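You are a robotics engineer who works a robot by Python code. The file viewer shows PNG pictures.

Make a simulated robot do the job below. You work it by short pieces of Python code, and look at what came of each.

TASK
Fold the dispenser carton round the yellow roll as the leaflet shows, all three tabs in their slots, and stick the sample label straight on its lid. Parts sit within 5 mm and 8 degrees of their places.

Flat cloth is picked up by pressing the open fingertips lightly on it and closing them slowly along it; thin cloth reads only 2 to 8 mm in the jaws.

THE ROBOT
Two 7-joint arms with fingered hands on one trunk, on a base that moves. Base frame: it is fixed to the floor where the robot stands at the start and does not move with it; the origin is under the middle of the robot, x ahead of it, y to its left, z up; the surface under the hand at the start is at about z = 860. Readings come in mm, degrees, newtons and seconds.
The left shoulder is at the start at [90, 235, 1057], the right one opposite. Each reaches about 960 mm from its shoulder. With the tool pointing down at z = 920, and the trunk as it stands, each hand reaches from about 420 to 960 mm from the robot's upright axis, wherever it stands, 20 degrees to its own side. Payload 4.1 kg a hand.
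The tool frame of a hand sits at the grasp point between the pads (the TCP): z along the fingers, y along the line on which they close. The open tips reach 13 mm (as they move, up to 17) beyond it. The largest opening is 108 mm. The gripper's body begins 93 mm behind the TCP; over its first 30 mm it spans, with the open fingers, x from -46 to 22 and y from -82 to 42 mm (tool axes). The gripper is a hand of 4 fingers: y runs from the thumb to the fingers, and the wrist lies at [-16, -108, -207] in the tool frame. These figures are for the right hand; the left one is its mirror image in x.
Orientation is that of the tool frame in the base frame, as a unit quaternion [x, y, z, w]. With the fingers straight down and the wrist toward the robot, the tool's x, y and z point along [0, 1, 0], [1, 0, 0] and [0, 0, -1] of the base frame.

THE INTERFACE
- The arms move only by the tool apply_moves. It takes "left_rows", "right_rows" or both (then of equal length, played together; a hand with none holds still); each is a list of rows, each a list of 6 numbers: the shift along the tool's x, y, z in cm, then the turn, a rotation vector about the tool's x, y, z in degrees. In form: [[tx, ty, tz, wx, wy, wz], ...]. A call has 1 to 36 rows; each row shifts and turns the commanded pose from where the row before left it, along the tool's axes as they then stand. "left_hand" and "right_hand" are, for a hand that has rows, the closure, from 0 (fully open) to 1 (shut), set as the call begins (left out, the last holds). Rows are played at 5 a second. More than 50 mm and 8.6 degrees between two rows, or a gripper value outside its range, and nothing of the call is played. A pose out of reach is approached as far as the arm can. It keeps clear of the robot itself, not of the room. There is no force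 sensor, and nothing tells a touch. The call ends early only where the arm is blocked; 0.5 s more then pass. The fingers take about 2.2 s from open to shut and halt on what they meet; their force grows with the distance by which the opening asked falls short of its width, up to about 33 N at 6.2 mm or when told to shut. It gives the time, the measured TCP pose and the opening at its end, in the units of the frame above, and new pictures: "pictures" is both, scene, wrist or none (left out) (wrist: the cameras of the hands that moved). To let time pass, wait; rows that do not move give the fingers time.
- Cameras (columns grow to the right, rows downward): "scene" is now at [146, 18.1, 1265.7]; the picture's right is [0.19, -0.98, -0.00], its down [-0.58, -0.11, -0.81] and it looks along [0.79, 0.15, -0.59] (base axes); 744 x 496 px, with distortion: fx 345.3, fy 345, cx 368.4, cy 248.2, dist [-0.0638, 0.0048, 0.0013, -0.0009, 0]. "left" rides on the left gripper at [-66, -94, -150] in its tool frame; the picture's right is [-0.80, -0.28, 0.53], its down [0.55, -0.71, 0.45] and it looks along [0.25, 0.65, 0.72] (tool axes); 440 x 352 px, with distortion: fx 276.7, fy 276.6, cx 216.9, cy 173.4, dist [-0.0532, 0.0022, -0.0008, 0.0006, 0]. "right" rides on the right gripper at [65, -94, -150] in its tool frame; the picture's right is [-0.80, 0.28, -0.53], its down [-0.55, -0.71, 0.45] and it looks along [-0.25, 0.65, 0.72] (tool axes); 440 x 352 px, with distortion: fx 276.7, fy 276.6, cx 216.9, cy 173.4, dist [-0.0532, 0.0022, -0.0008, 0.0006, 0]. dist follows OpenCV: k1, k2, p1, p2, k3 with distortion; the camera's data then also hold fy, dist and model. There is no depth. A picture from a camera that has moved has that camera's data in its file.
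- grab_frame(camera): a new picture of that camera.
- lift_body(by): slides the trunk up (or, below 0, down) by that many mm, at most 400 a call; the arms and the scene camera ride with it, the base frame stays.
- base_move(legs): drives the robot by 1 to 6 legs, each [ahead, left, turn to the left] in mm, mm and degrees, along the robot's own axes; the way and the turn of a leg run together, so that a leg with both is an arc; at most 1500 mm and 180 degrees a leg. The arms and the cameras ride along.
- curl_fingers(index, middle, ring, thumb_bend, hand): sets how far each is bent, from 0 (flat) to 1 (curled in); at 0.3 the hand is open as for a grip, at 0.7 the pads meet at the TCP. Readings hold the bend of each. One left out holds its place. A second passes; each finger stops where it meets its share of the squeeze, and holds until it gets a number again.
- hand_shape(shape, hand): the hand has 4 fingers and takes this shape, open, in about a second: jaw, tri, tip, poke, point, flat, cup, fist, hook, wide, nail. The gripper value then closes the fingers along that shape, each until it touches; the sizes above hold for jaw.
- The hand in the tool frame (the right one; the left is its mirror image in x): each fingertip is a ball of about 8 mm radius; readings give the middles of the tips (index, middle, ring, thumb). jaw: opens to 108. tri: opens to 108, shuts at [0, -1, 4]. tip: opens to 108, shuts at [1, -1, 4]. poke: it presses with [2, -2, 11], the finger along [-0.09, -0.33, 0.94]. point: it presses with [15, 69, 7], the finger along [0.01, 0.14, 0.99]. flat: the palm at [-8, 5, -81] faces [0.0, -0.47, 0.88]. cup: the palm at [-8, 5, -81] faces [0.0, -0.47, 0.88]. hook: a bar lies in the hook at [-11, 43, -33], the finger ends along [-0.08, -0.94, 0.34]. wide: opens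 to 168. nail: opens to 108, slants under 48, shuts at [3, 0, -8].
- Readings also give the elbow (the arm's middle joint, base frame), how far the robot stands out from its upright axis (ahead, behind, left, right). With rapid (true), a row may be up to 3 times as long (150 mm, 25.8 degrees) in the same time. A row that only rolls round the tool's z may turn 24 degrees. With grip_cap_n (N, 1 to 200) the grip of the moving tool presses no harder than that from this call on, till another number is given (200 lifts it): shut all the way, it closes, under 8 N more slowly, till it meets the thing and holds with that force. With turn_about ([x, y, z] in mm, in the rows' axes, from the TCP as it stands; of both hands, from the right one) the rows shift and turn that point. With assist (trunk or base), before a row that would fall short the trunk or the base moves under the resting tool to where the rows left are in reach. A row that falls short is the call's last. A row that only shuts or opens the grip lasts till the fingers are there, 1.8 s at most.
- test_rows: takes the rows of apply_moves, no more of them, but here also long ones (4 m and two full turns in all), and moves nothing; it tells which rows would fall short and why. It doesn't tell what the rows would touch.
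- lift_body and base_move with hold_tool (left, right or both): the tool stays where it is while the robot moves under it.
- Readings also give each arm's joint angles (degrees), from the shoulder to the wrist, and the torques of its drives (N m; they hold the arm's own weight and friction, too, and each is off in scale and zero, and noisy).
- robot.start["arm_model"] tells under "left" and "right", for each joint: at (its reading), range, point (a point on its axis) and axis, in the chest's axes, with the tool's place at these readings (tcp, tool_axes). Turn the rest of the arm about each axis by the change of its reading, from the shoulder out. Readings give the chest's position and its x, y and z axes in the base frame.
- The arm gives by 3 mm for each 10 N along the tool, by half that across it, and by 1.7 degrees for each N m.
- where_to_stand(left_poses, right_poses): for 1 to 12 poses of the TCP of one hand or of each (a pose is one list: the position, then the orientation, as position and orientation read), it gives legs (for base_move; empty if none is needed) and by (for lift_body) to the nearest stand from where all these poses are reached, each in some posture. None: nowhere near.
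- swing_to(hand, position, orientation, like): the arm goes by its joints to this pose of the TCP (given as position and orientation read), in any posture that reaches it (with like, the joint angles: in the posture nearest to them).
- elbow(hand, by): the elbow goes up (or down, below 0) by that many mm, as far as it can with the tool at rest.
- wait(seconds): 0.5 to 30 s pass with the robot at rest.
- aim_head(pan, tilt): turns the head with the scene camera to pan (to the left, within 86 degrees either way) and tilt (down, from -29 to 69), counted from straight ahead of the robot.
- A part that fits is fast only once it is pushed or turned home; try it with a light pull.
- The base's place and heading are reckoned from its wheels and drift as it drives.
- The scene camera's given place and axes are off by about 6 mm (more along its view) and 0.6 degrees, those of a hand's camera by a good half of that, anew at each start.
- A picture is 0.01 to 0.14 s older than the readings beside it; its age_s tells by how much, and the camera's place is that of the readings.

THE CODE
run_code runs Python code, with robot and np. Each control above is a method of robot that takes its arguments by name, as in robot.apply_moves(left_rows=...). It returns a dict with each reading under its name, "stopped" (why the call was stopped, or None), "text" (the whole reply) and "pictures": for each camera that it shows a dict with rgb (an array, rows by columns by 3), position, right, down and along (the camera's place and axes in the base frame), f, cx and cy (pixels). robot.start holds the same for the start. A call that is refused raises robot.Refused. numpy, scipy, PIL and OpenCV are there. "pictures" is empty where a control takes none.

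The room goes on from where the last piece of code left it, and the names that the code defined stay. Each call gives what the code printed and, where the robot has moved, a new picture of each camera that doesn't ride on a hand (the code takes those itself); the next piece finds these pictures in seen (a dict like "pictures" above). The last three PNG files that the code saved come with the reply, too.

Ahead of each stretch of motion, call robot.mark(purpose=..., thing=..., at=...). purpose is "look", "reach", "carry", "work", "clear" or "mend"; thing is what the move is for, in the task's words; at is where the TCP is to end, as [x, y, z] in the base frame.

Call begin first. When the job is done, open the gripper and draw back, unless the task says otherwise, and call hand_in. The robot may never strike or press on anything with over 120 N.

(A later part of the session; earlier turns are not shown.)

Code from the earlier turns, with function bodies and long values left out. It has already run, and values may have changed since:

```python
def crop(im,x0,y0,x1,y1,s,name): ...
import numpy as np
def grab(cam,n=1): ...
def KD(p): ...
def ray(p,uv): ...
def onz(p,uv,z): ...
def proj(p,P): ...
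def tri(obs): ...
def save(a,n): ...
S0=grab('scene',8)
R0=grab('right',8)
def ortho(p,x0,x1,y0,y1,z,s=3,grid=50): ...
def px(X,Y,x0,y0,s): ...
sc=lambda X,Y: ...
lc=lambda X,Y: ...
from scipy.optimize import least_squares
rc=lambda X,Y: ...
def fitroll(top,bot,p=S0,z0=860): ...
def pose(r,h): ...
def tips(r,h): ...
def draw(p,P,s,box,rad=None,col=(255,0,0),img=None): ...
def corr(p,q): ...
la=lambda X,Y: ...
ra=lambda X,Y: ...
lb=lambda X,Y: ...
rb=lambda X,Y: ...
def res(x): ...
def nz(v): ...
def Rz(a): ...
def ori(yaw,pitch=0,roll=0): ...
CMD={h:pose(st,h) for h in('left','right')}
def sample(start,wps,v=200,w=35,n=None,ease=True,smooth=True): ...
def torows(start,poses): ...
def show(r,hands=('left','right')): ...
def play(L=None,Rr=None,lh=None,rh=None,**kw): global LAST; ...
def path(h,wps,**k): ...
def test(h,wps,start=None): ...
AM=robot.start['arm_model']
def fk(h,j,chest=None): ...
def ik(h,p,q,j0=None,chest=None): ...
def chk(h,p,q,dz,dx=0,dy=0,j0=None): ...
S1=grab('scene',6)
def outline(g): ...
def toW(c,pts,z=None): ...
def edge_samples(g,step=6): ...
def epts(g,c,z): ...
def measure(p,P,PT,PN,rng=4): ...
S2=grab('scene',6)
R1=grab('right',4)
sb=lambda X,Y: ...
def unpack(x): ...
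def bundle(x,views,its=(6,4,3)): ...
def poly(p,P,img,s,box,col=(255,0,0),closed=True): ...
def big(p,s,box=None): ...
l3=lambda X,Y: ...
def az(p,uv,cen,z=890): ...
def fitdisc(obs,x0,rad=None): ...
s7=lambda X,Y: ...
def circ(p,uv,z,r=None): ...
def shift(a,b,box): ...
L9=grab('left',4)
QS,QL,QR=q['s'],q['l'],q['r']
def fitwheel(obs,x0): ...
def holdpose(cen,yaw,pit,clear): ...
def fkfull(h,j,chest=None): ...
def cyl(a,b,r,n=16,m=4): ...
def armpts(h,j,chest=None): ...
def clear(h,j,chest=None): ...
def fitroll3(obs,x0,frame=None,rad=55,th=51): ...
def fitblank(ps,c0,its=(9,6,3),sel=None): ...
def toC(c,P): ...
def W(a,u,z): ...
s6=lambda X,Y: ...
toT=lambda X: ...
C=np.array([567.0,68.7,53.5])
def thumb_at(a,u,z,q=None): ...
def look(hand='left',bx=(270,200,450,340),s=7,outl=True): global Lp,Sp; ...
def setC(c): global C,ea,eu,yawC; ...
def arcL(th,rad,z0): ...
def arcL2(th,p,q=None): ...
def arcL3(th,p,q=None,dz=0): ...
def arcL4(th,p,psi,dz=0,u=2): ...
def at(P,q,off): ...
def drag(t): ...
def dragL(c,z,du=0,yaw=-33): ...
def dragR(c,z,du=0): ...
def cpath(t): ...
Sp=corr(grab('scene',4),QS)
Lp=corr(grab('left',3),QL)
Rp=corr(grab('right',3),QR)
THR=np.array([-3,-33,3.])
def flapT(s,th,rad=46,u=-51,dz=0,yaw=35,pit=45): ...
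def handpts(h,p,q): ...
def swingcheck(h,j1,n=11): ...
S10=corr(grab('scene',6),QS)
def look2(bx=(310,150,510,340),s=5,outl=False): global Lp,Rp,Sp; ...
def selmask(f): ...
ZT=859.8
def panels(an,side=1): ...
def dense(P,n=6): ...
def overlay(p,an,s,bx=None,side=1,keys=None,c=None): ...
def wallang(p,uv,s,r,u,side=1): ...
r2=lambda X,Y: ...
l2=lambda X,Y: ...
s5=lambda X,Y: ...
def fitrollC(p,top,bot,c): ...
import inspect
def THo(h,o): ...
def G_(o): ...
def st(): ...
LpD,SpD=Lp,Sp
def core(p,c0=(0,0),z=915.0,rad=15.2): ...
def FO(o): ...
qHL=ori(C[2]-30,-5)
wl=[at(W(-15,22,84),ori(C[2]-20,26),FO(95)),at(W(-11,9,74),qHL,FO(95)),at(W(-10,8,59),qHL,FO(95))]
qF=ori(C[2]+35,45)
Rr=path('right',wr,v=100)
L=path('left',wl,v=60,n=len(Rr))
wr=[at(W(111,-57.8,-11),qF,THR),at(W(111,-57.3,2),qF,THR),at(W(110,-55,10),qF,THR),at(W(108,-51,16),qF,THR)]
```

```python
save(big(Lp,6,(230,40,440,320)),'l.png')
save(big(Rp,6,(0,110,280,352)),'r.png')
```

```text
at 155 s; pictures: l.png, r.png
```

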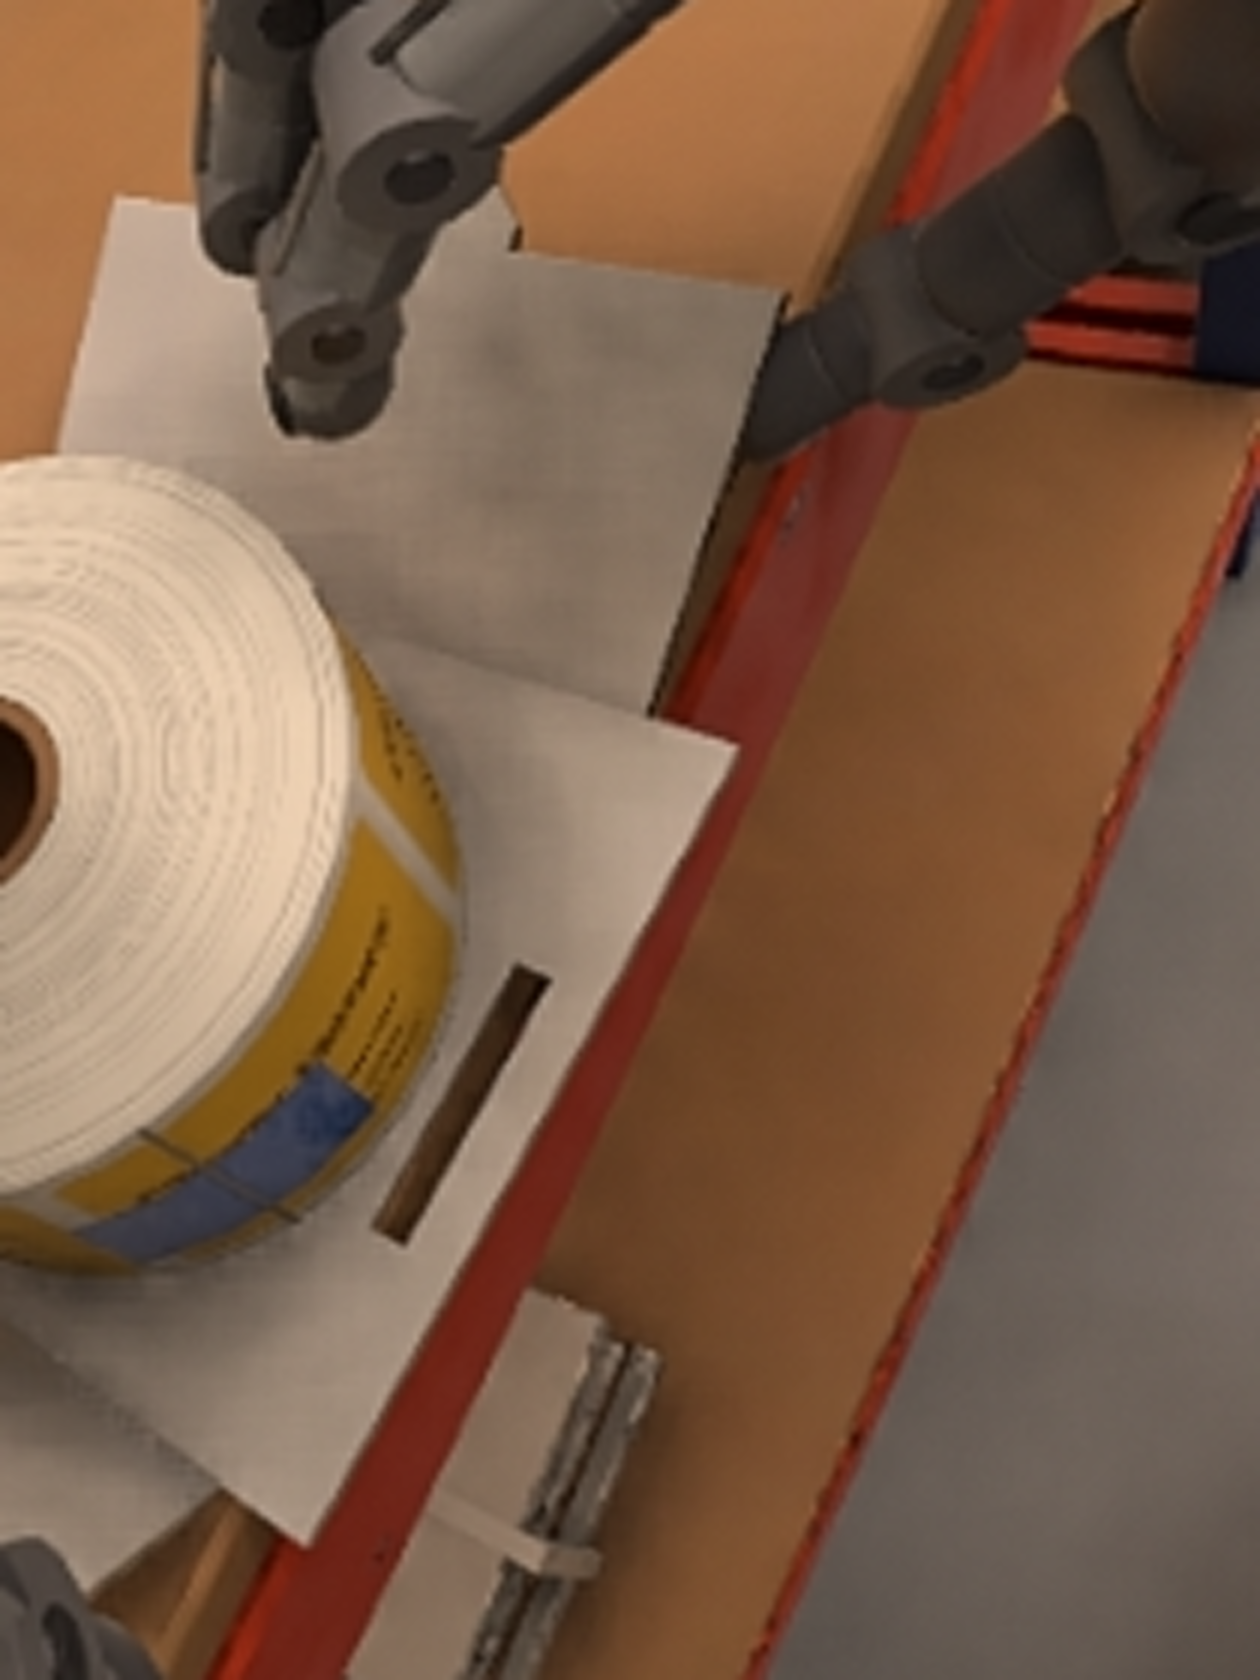

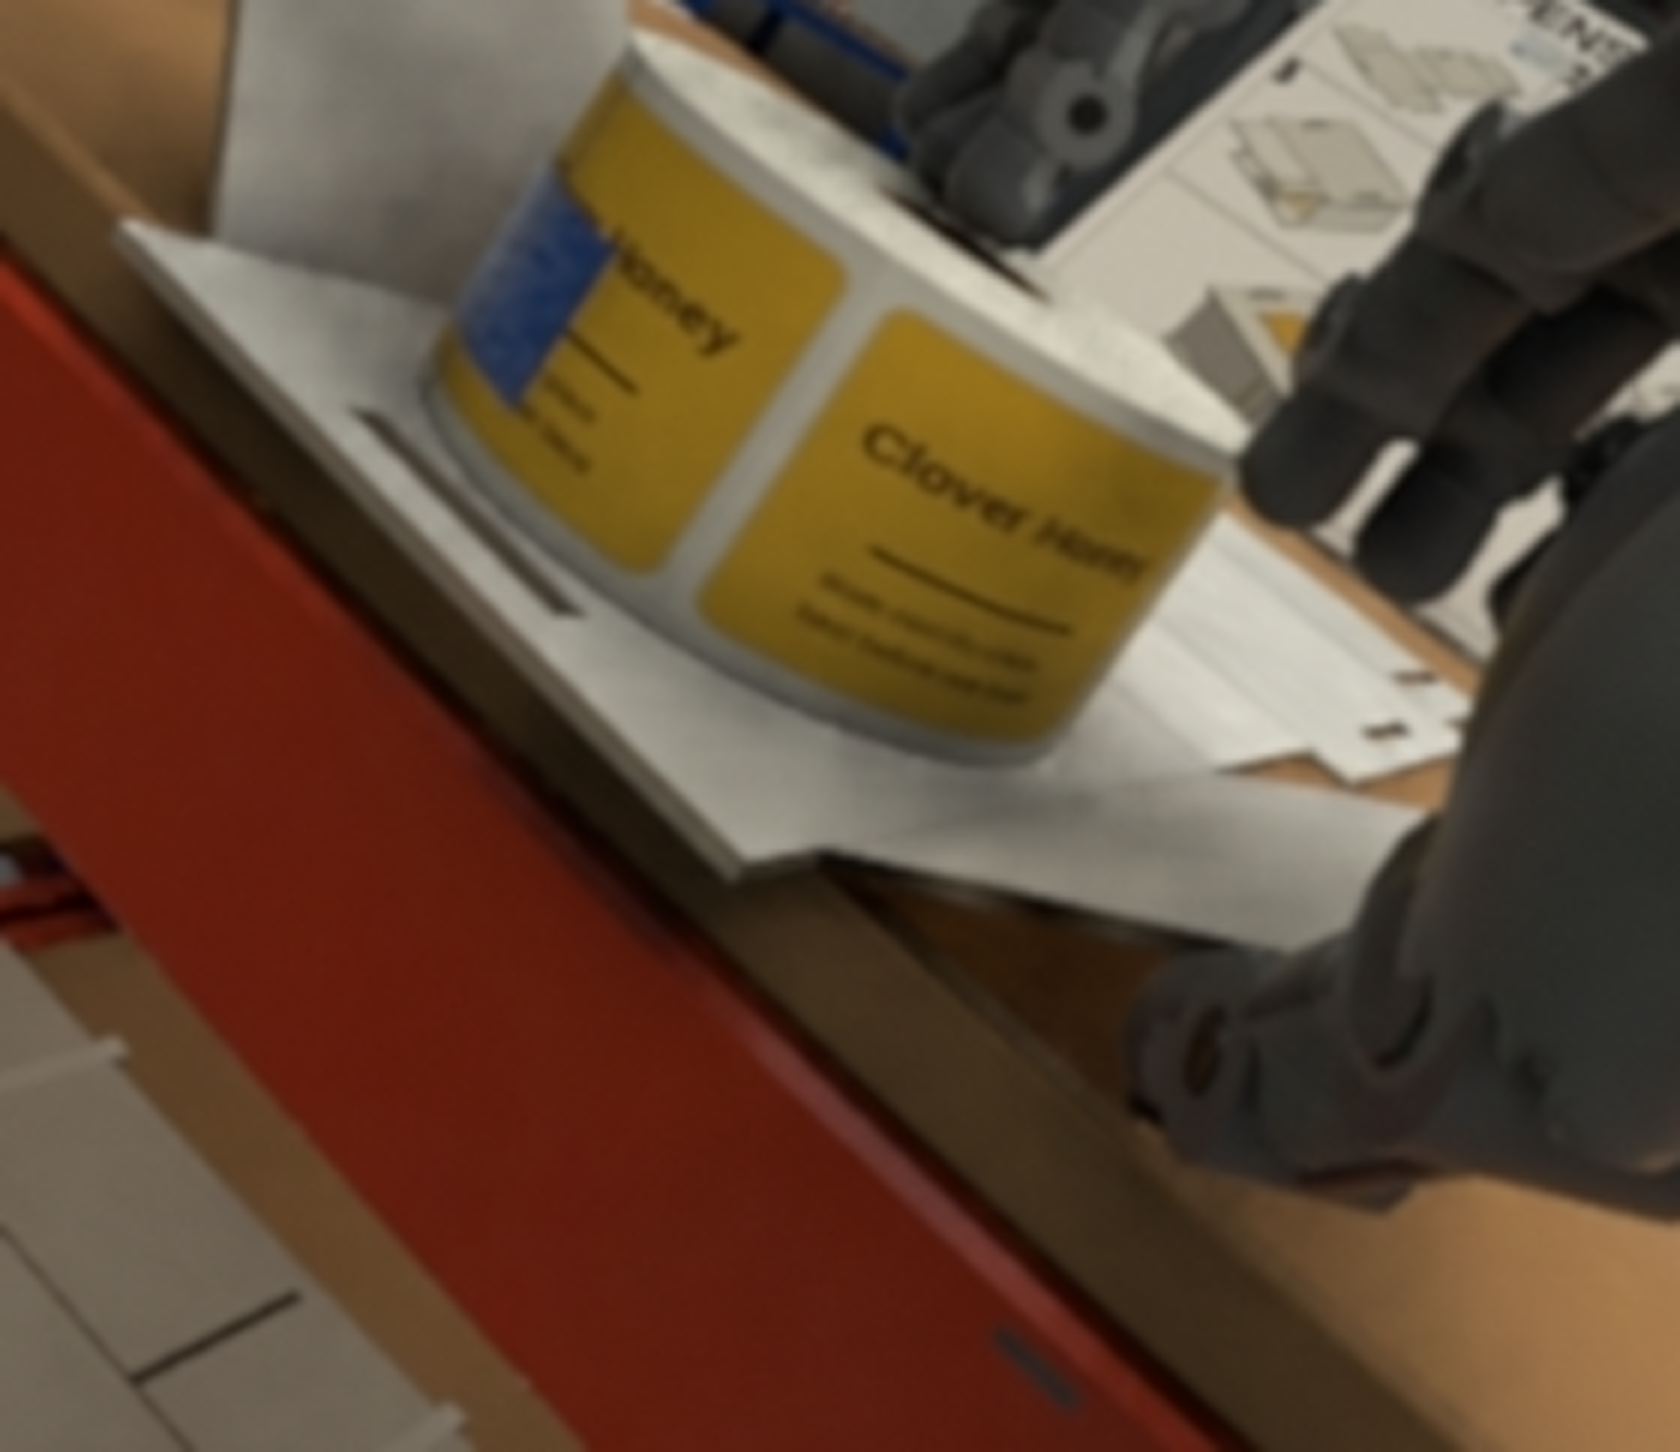

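```python
noLR=selmask(lambda a,u:(u>62)|(u<-60))
c1=fitblank([Sp],[441.5,36,-2.8],its=(5,3,2),sel=noLR); c2=fitblank([Lp],c1,its=(5,3),sel=noLR)
setC((c1+c2)/2); st()
print('R',wallang(Lp,np.array([230+783/6-.5,40+293/6-.5]),1,60,-58.6),wallang(Lp,np.array([230+116/6-.5,40+196/6-.5]),1,60,58.6))
print([core(p,(0,0)) for p in (Lp,)])
```

```text
blank [440.9  36.   -3.3] 95 0.18
blank [440.   36.6  -3.4] 57 0.12
left tipsC [[-1.0, 2.6, 65.8], [-16.9, 13.0, 66.1], [-32.7, 23.0, 68.9], [-72.3, -82.7, 75.2]]
right tipsC [[70.8, -22.2, 60.4], [85.9, -12.1, 61.9], [102.9, -4.2, 63.8], [107.8, -54.6, 15.4]]
R (np.float64(27.4), np.float64(0.7)) (np.float64(27.6), np.float64(0.3))
[(array([-0.2, -0.4]), np.float64(15.8), 31)]
at 155 s; pictures: none, as the robot has not moved
```

```python
wr=[flapT(1,th,rad=46,u=u) for th,u in((36,-54.5),(50,-54),(65,-53),(80,-52),(93,-51))]
pl,ql=CMD['left']
Rr=path('right',wr,v=40); L=path('left',[(pl-[0,0,1.5],ql)],n=2)
r=play(L,Rr); st()
look2(bx=(310,170,490,320),s=7,outl=False)
c1=fitblank([Sp],C,its=(5,3,2),sel=noLR); c2=fitblank([Lp],c1,its=(5,3),sel=noLR); setC((c1+c2)/2)
save(overlay(Rp,(54,90,0,0,0),3,keys=['base','bslot','R','L']),'r.png')
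```

```text
left [404.4  77.6 933.6] err [ 1.2 -0.7  7.5] [-0.4 -1.1 -0.1] open 96.0 jaw j [102.3, 55.2, -122.2, 131.5, 32.2, -39.9, 93.7] elb [274.1, 418.7, 1338.9]
right [400.5 -13.6 933.3] err [-1.5  0.9  0.1] [-0.3  0.   0.1] open 49.5 jaw j [19.8, 36.1, -57.9, 127.4, -29.9, -46.2, 64.3] elb [85.2, -434.4, 900.7]
left tipsC [[-2.5, 3.4, 65.7], [-18.4, 13.8, 65.9], [-34.2, 23.8, 68.7], [-73.8, -81.9, 74.7]]
right tipsC [[29.8, -21.7, 92.6], [44.5, -11.2, 94.2], [61.3, -2.9, 96.2], [66.0, -52.2, 49.6]]
blank [441.4  36.2  -3.3] 69 0.17
blank [444.4  36.8  -3.5] 39 0.11
at 157 s; pictures: scene, l.png, a.png, r.png
```

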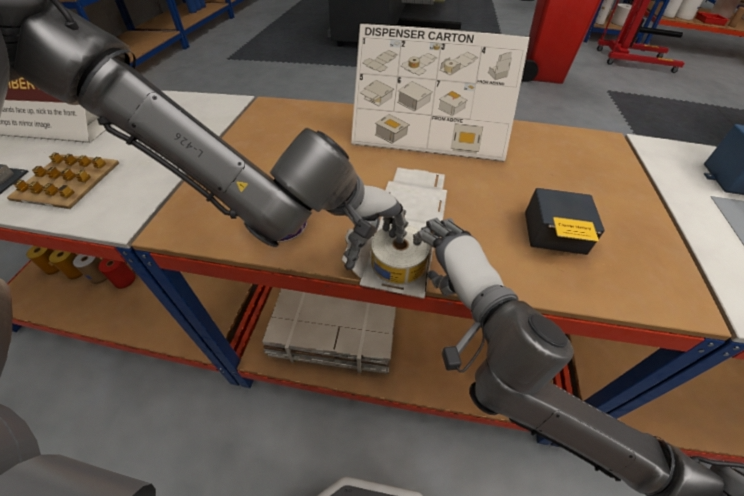

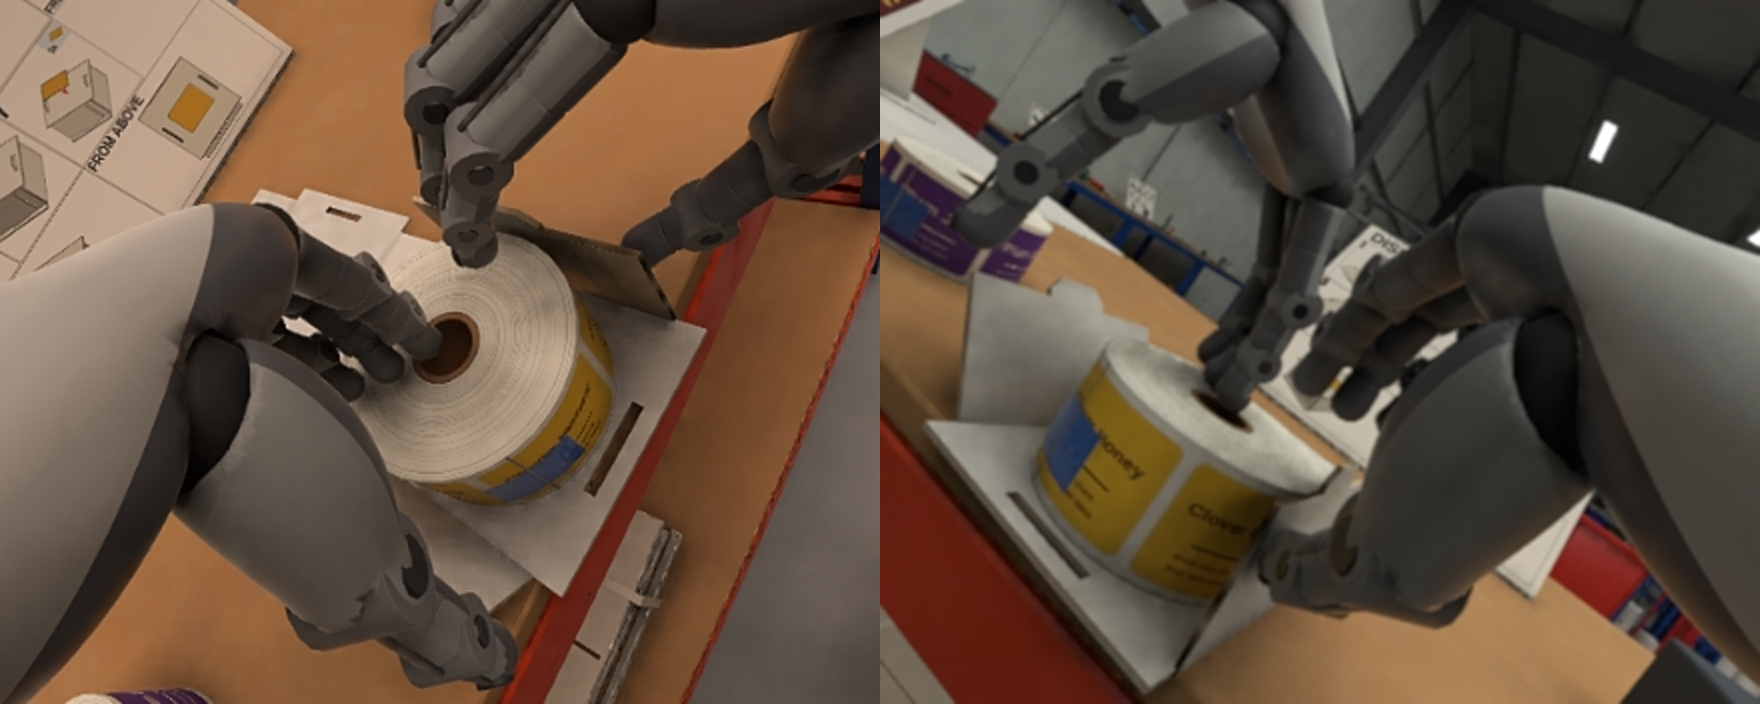

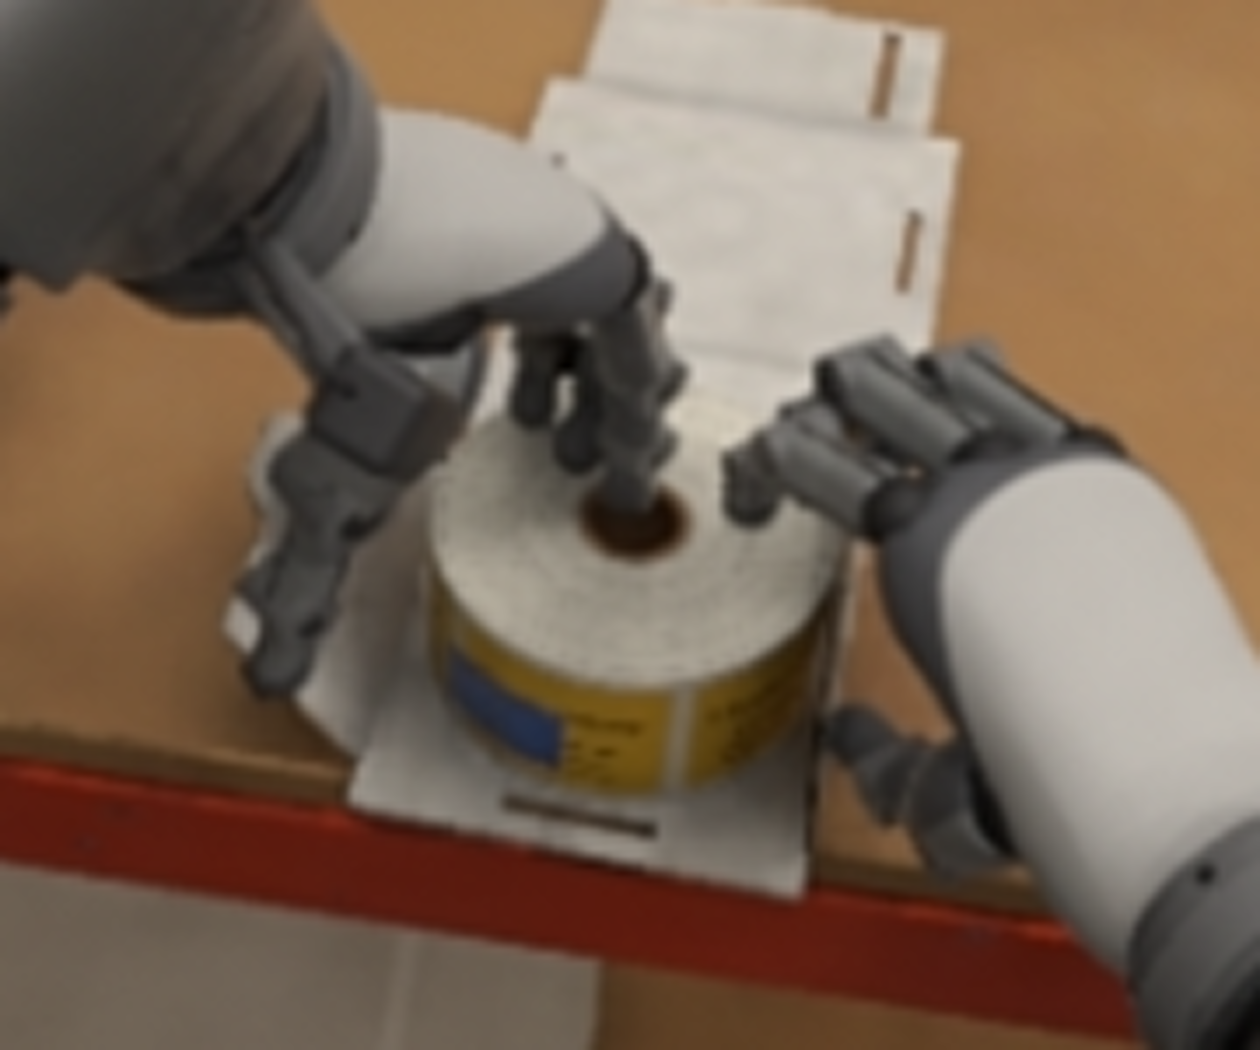

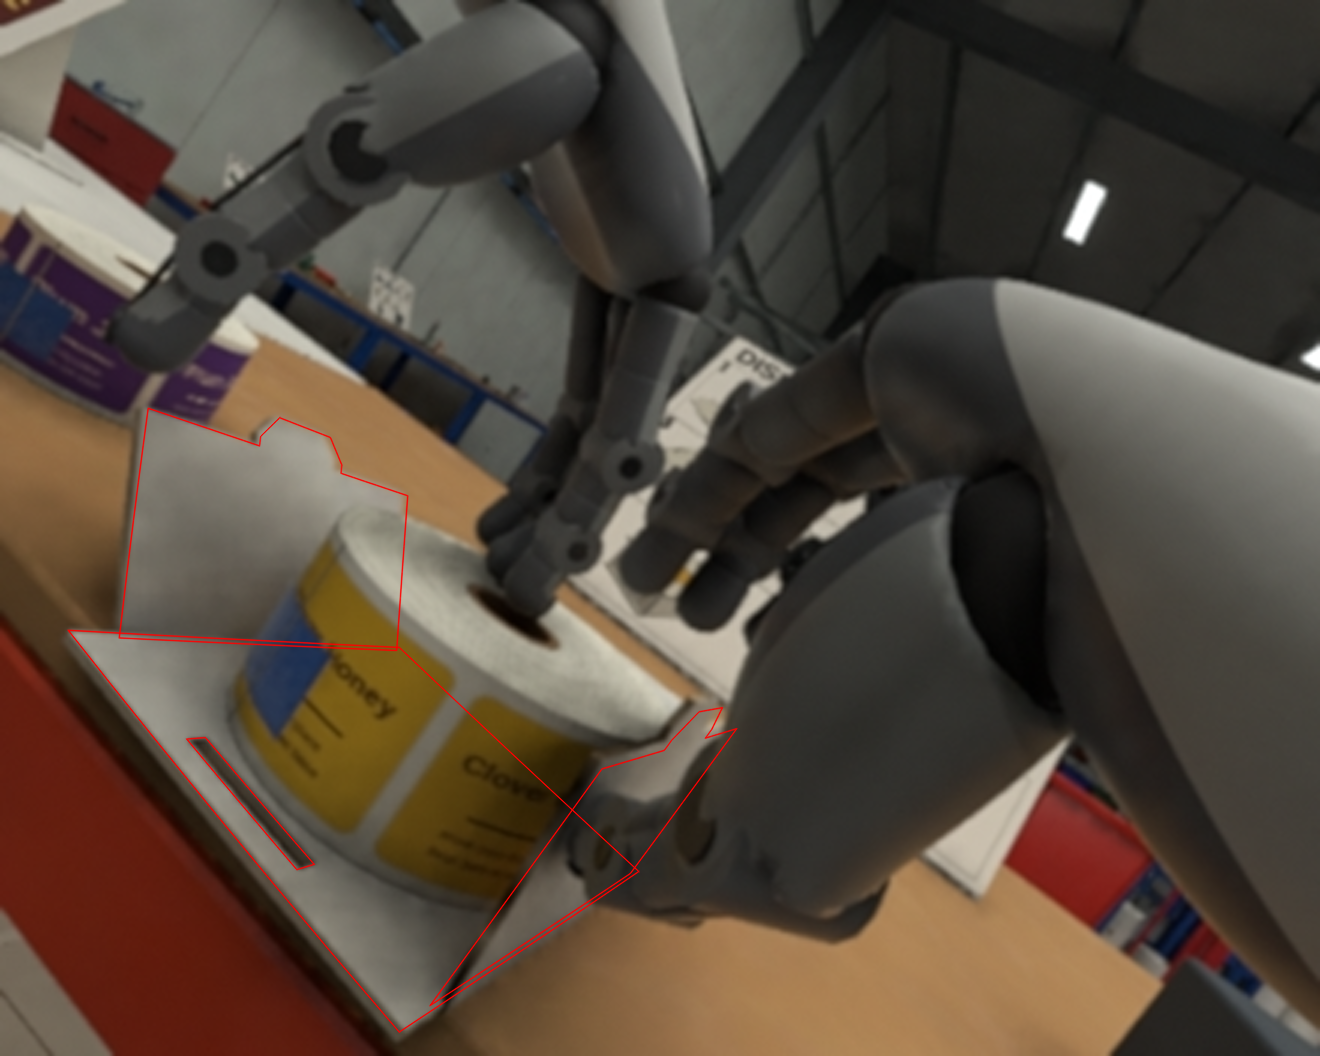

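```python
setC([441.3,36.3,-3.35])
print('R',wallang(Lp,np.array([641/2-.5,255/2-.5]),1,60,-58.6))
LAST=robot.wait(seconds=8); st()
qNr=ori(C[2]+85,5); TN=np.array([-1.7,-34.3,-9.2])
wr=[flapT(1,75,rad=46,u=-52),flapT(1,58,rad=48,u=-53),at(W(118,-55,45),ori(C[2]+38,43),THR),at(W(125,10,95),ori(C[2]+55,30),THR),at(W(95,205,70),qNr,TN)]
test('right',wr+[at(W(84,215,6),qNr,TN)])
j=np.array(LAST['right_joint angles'])
for p_,q_ in path('right',wr+[at(W(84,215,6),qNr,TN)],v=120)[::2]:
    j,e=ik('right',p_,q_,j); print(p_.round(),j.round(),round(e,1),fkfull('right',j)[2][3].round(),{k:v[0] for k,v in clear('right',j).items()})
```

```text
R (np.float64(92.9), np.float64(1.3))
left tipsC [[-2.4, 2.8, 65.4], [-18.8, 12.7, 65.9], [-34.0, 23.2, 68.4], [-73.6, -82.5, 74.6]]
right tipsC [[29.7, -22.6, 92.6], [44.5, -12.1, 94.1], [61.3, -3.9, 96.1], [66.8, -54.4, 48.2]]
every row is in reach
right fingertips at the last pose, as now bent (base frame): [[650.0, 8.0, 858.0], [668.0, 6.0, 858.0], [685.0, 3.0, 862.0], [652.0, -58.0, 854.0]]
[401. -25. 930.] [ 19.  37. -57. 127. -30. -44.  65.] 0.0 [  77. -444.  904.] {'fore': 156, 'j6': 154, 'j7': 112, 'elb': 224, 'cam': 164}
[396. -64. 932.] [ 19.  47. -56. 130. -23. -38.  66.] 0.0 [  73. -495.  945.] {'fore': 158, 'j6': 155, 'j7': 117, 'elb': 239, 'cam': 170}
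[432. -66. 964.] [ 38.  58. -63. 129.   0. -32.  64.] 0.0 [ 151. -528. 1052.] {'fore': 154, 'j6': 138, 'j7': 144, 'elb': 235, 'cam': 177}
[477. -65. 973.] [ 59.  63. -77. 120.  20. -19.  57.] 0.0 [ 206. -521. 1148.] {'fore': 163, 'j6': 141, 'j7': 167, 'elb': 256, 'cam': 184}
[529. -60. 967.] [  81.   59. -101.  107.   31.   -3.   55.] 0.0 [ 258. -473. 1238.] {'fore': 179, 'j6': 152, 'j7': 173, 'elb': 317, 'cam': 191}
[582. -52. 956.] [  96.   47. -123.   88.   31.   17.   64.] 0.0 [ 301. -390. 1293.] {'fore': 189, 'j6': 157, 'j7': 174, 'elb': 360, 'cam': 194}
[625. -42. 939.] [  99.   34. -135.   66.   29.   36.   73.] 0.0 [ 329. -310. 1284.] {'fore': 190, 'j6': 158, 'j7': 169, 'elb': 351, 'cam': 191}
[646. -34. 919.] [  95.   24. -143.   45.   28.   51.   78.] 0.0 [ 341. -256. 1240.] {'fore': 181, 'j6': 152, 'j7': 156, 'elb': 311, 'cam': 181}
[654. -27. 873.] [  88.   18. -146.   33.   31.   55.   78.] 0.0 [ 340. -236. 1181.] {'fore': 134, 'j6': 106, 'j7': 110, 'elb': 254, 'cam': 135}
at 165 s; pictures: scene
```

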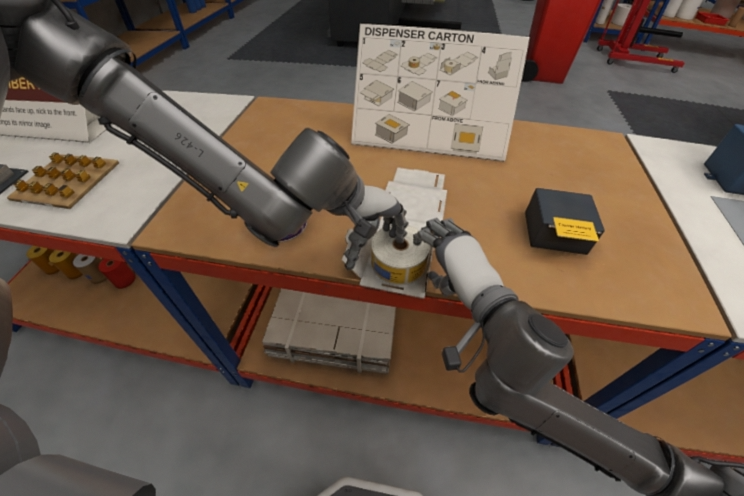

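```python
print(AM['right']['range'])
def ikz(h,p,q,ez,j0):
    "IK with the elbow at height ez"
    rg=np.array(AM[h]['range']); j0=np.array(j0,float)
    def f(j):
        a,b,P,_=fkfull(h,j); return np.r_[a-p,200*(b*q.inv()).as_rotvec(),.05*(P[3][2]-ez),0.002*(j-j0)]
    s=least_squares(f,np.clip(j0,rg[:,0]+1.1,rg[:,1]-1.1),bounds=(rg[:,0]+1,rg[:,1]-1)); return s.x.round(),round(np.linalg.norm(s.fun[:6]),1)
for u in (175,215):
  for yaw in (40,55,70,85):
    p_,q_=at(W(84,u,6),ori(C[2]+yaw,5),TN)
    print(u,yaw,[ikz('right',p_,q_,ez,[60,50,-75,110,30,-40,60]) for ez in (1020,1120,1220)])
```

```text
[[-66.0, 170.0], [-23.0, 147.0], [-147.0, 147.0], [2.0, 144.0], [-164.0, 164.0], [-115.0, 115.0], [-172.0, 172.0]]
175 40 [(array([ 54.,  26., -50.,  80.,  44., -57.,  19.]), np.float64(0.0)), (array([ 69.,  36., -80.,  81.,  53., -38.,  38.]), np.float64(0.0)), (array([  87.,   35., -114.,   81.,   49.,  -17.,   67.]), np.float64(0.0))]
175 55 [(array([ 54.,  24., -44.,  76.,  57., -58.,  -4.]), np.float64(0.0)), (array([ 69.,  35., -76.,  78.,  73., -37.,   8.]), np.float64(0.0)), (array([  87.,   35., -108.,   79.,   87.,  -15.,   17.]), np.float64(0.0))]
175 70 [(array([ 55.,  21., -37.,  70.,  67., -66., -28.]), np.float64(0.0)), (array([ 70.,  33., -70.,  72.,  92., -43., -22.]), np.float64(0.0)), (array([  88.,   32., -102.,   69.,  130.,  -26.,  -37.]), np.float64(0.0))]
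175 85 [(array([ 56.,  14., -24.,  61.,  68., -79., -49.]), np.float64(0.0)), (array([ 71.,  29., -66.,  63., 106., -54., -47.]), np.float64(0.0)), (array([  89.,   27., -105.,   54.,  155.,  -41.,  -69.]), np.float64(0.0))]
215 40 [(array([ 56.,  19., -41.,  67.,  45., -57.,   7.]), np.float64(0.0)), (array([ 71.,  31., -78.,  70.,  62., -37.,  27.]), np.float64(0.0)), (array([  89.,   30., -116.,   71.,   71.,  -13.,   49.]), np.float64(0.0))]
215 55 [(array([ 57.,  15., -31.,  62.,  54., -62., -18.]), np.float64(0.0)), (array([ 71.,  29., -73.,  65.,  82., -39.,  -5.]), np.float64(0.0)), (array([  89.,   28., -108.,   63.,  122.,  -19.,  -16.]), np.float64(0.0))]
215 70 [(array([ 59.,   4.,  -6.,  51.,  46., -76., -47.]), np.float64(0.0)), (array([ 72.,  26., -66.,  55.,  99., -48., -35.]), np.float64(0.0)), (array([  91.,   22., -113.,   44.,  163.,  -36.,  -62.]), np.float64(0.0))]
215 85 [(array([ 66.,   6., -10.,  38.,  59., -79., -64.]), np.float64(0.5)), (array([ 73.,  19., -56.,  40., 104., -63., -60.]), np.float64(0.0)), (array([  87.,   15., -105.,   25.,  161.,  -57.,  -78.]), np.float64(0.4))]
at 165 s; pictures: none, as the robot has not moved
```

```python
Lp=corr(grab('left',10),QL);Rp=corr(grab('right',10),QR)
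g=lambda a:(255*(a/255.)**.55).astype(np.uint8)
save(np.hstack([g(big(Lp,12,(200,80,270,150))),g(big(Lp,12,(210,282,280,352)))]),'l.png')
save(np.hstack([g(big(Rp,12,(20,70,90,140))),g(big(Rp,12,(175,250,245,320)))]),'r.png')
```

```text
at 165 s; pictures: l.png, r.png
```

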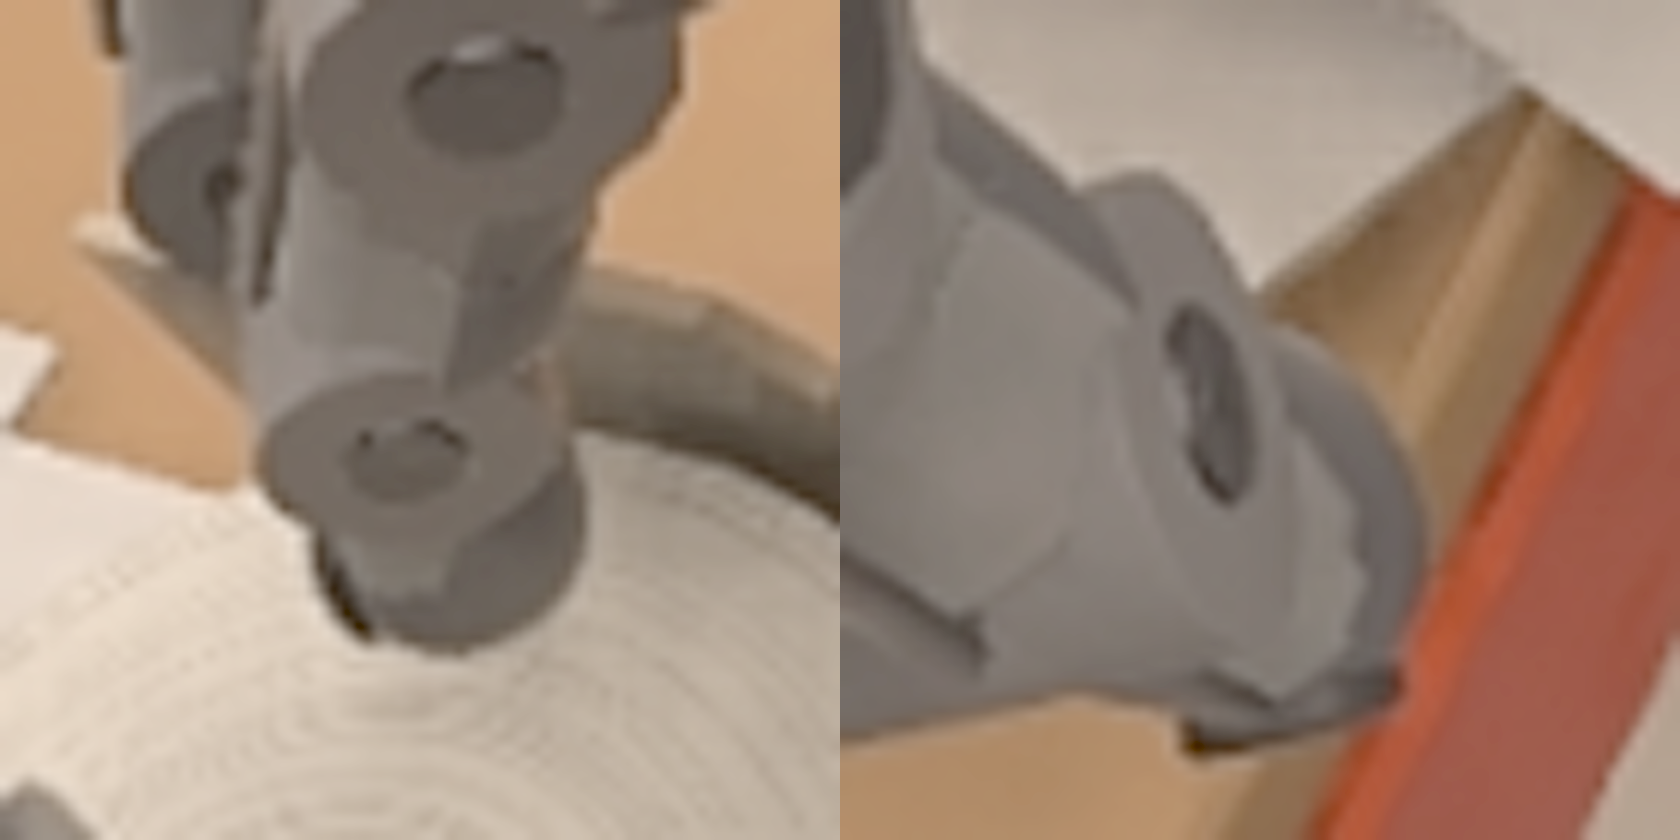

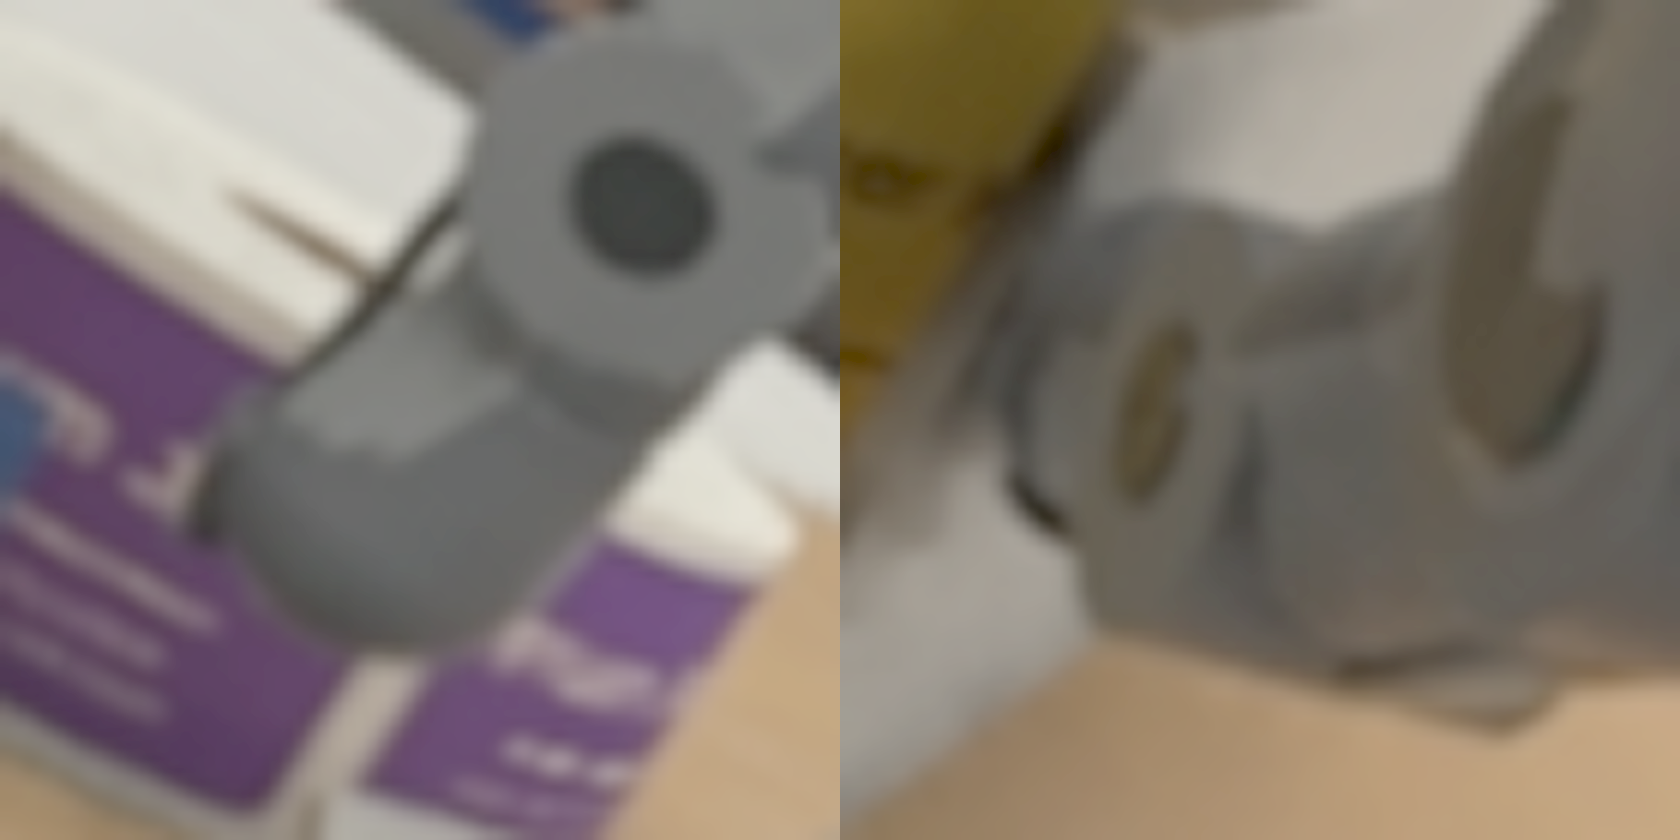

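```python
def boxd(P,lo,hi): return np.linalg.norm(np.clip(np.array(lo)-P,0,None)+np.clip(P-np.array(hi),0,None),axis=1).min()
def dispd(h,j):
    p,q,_,_=fkfull(h,j); A=armpts(h,j); A['hand']=handpts(h,p,q)
    return {k:int(boxd(v,[500,-360,860],[660,-215,940])) for k,v in A.items()}
def chainP(f1,f2,r=108,off=10):
    t1=np.radians(f1); t=np.radians(f1+f2)
    return 61+60.5*np.cos(t1)+r*np.cos(t)+off*np.sin(t), 1.5+60.5*np.sin(t1)+r*np.sin(t)-off*np.cos(t)
for (f1,f2,yaw,pit) in [(6,1,62,35),(30,18,70,42),(55,33,78,52),(75,33,78,55),(90,38,72,52),(90,65,62,42)]:
    u,z=chainP(f1,f2); p_,q_=at(W(62,u,z),ori(C[2]+yaw,pit),THR); o=[]
    for ez in (1000,1120):
        j,e=ikz('right',p_,q_,ez,[60,50,-75,110,30,-40,60]); o.append((j.astype(int).tolist(),e,min(dispd('right',j).values())))
    print(f1,f2,round(u),round(z),o)
qLl=ori(C[2]-25,56)
for z in (-12,28):
    p_,q_=at(W(53,-66,z),qLl,THo('left',95))
    print([ikz('left',p_,q_,ez,[60,50,-110,120,-30,-60,120]) for ez in (950,1050,1150)])
```

```text
6 1 230 11 [([51, 21, -34, 44, -66, 40, 101], np.float64(0.0), 0), ([71, 36, -95, 64, 38, 19, 47], np.float64(0.0), 0)]
30 18 193 105 [([49, 24, -26, 57, -69, 49, 108], np.float64(0.0), 7), ([66, 43, -79, 71, 7, 25, 69], np.float64(0.0), 13)]
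55 33 109 159 [([44, 35, -36, 78, -47, 42, 103], np.float64(0.0), 29), ([61, 51, -74, 91, 15, 26, 58], np.float64(0.0), 35)]
75 33 53 166 [([40, 42, -41, 93, -39, 31, 99], np.float64(0.0), 43), ([57, 57, -72, 107, 32, 19, 40], np.float64(0.0), 102)]
90 38 2 153 [([35, 47, -40, 125, 70, -19, -6], np.float64(0.0), 129), ([44, 55, -60, 120, 25, 0, 40], np.float64(0.4), 137)]
90 65 -33 117 [([35, 49, -53, 130, 20, -27, 39], np.float64(0.0), 166), ([55, 60, -78, 119, -38, -15, 108], np.float64(0.0), 133)]
[(array([ 36.,  37., -84., 112., -61., -60., 106.]), np.float64(0.0)), (array([  59.,   37., -110.,  113.,  -54.,  -80.,  121.]), np.float64(0.0)), (array([  81.,   27., -136.,  115.,  -40., -100.,  141.]), np.float64(0.0))]
[(array([ 35.,  37., -79., 118., -56., -59.,  98.]), np.float64(0.0)), (array([  57.,   40., -103.,  119.,  -52.,  -77.,  114.]), np.float64(0.0)), (array([  78.,   33., -127.,  120.,  -43.,  -94.,  132.]), np.float64(0.0))]
at 165 s; pictures: none, as the robot has not moved
```

```python
Sp=corr(grab('scene',10),QS); SpE=Sp
save(big(Sp,14,(515,180,615,262)),'a.png')
save(big(LpD,8,(315,0,440,110)),'l.png')
for n,p in (('S0',S0),('S1',S1),('S2',S2),('S10',S10),('L9',L9),('R0',R0),('R1',R1)):
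    print(n,np.round(p['position']),proj(p,[560,-290,930]).round())
```

```text
S0 [ 146.   18. 1266.] [[631. 294.]]
S1 [ 136.   16. 1403.] [[586. 271.]]
S2 [ 135.   17. 1403.] [[586. 271.]]
S10 [  10.   16. 1395.] [[571. 218.]]
L9 [ 472.  253. 1188.] [[212.  34.]]
R0 [ 543.  -92. 1258.] [[206. 392.]]
R1 [ 544.  -90. 1258.] [[207. 393.]]
at 165 s; pictures: a.png, l.png
```

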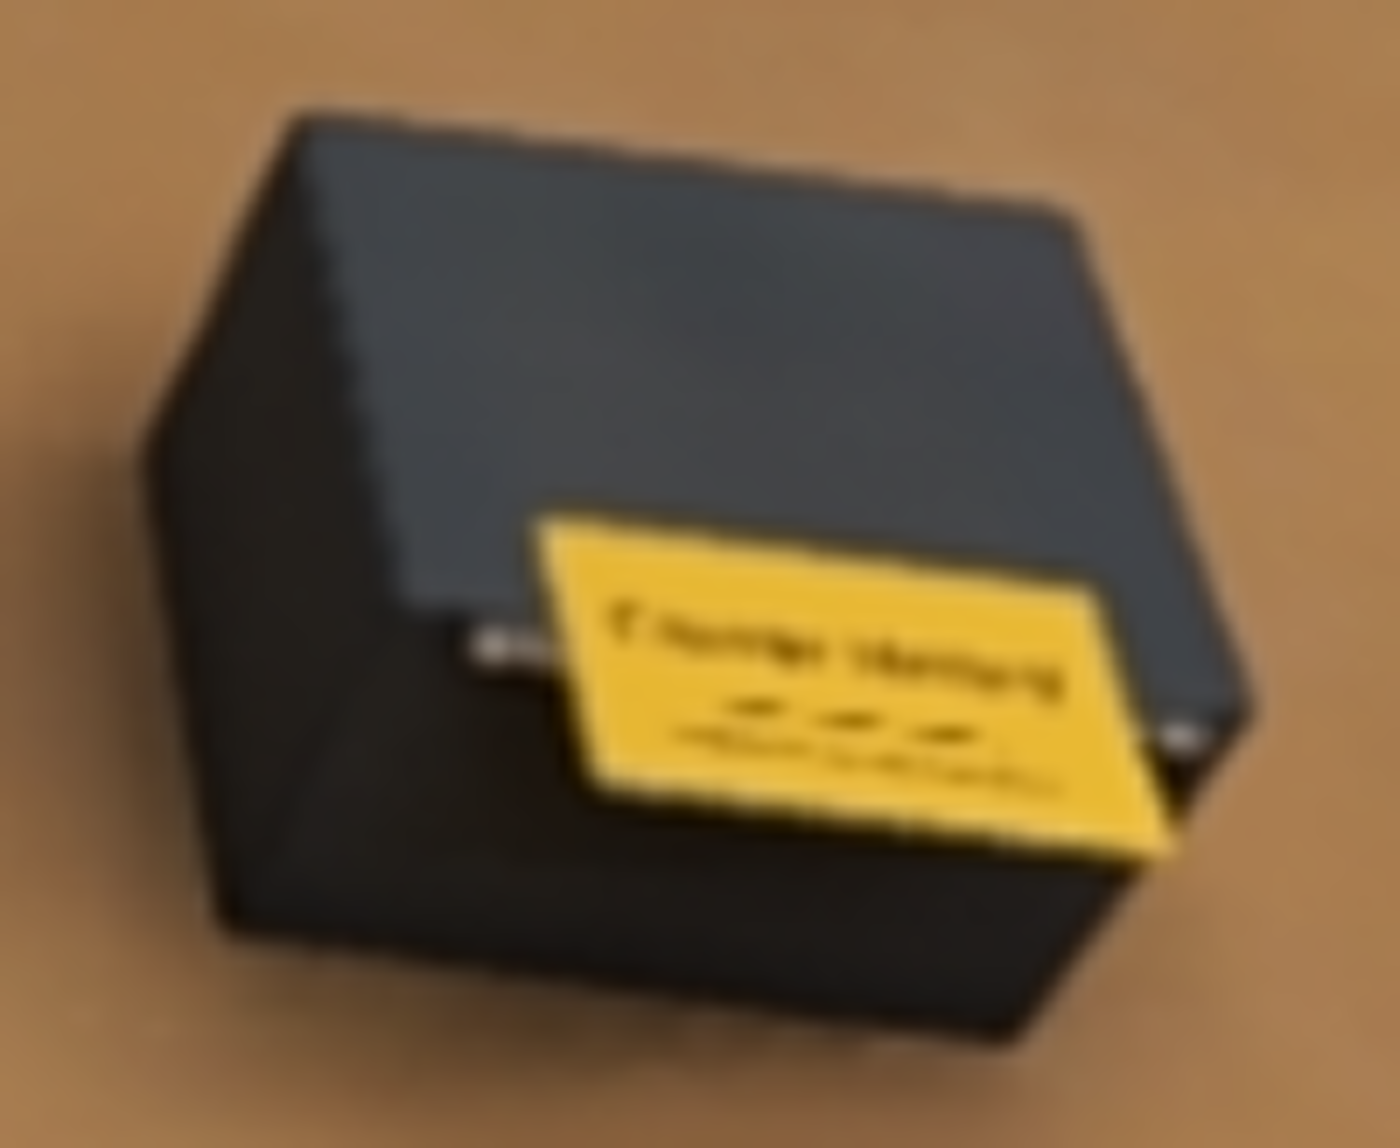

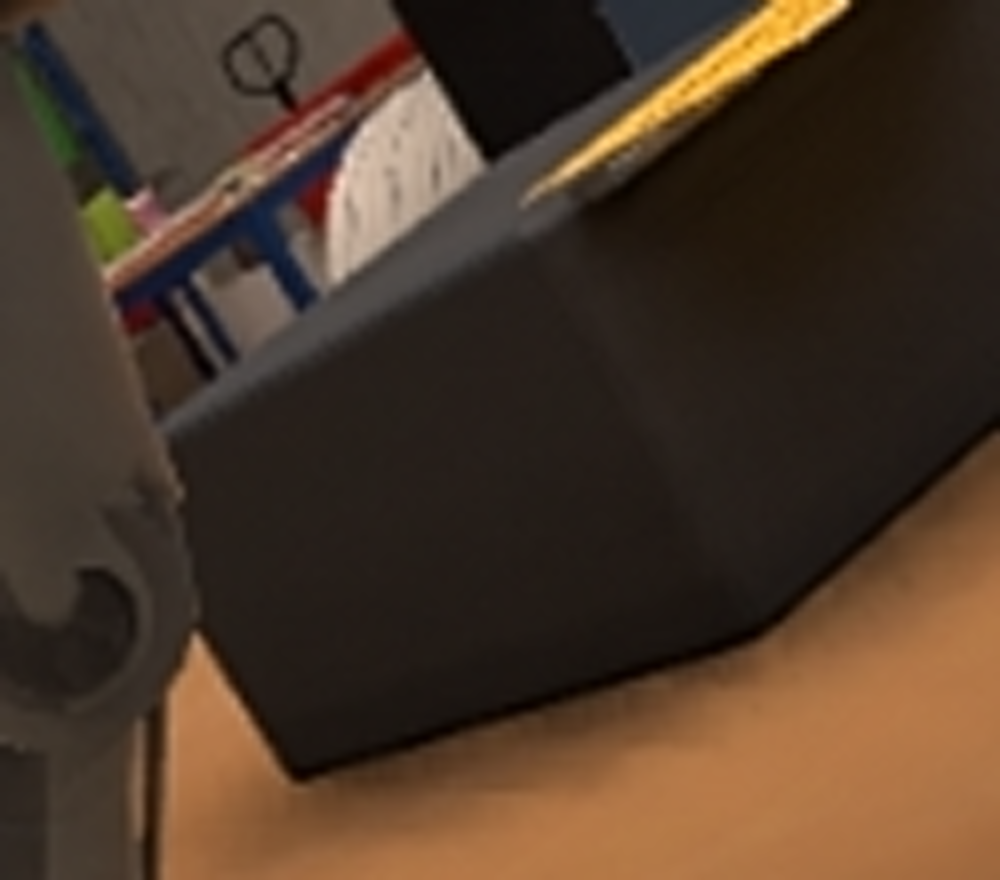

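```python
e=lambda X,Y:np.array([515+X/14-.5,180+Y/14-.5])
d=lambda X,Y:np.array([315+X/8-.5,Y/8-.5])
bot=onz(Sp,np.array([e(138,452),e(215,932),e(1015,1050)]),ZT); print(bot.round(1), onz(LpD,np.array([d(297,785),d(765,635)]),ZT).round(1))
for z in (925,930,935,940): print(z,onz(Sp,np.array([e(295,108),e(400,608),e(1258,712),e(1075,207)]),z)[:,:2].round().tolist(),'label',onz(Sp,np.array([e(530,513),e(588,790),e(1178,862),e(1100,588)]),z)[:,:2].round(1).tolist())
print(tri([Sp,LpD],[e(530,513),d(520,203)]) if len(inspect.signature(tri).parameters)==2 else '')
```

```text
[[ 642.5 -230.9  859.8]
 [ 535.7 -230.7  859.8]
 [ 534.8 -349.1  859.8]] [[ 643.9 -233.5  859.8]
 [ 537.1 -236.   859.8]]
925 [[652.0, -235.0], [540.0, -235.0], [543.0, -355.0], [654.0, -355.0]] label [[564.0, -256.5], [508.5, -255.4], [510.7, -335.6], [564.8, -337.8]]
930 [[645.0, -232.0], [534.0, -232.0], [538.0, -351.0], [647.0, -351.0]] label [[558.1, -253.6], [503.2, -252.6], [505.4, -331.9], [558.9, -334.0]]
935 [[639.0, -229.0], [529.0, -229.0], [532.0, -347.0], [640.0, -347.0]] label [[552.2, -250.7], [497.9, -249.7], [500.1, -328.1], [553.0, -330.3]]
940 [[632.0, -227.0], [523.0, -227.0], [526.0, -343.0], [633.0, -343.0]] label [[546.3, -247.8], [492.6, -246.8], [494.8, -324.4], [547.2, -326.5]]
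at 165 s; pictures: none, as the robot has not moved
```

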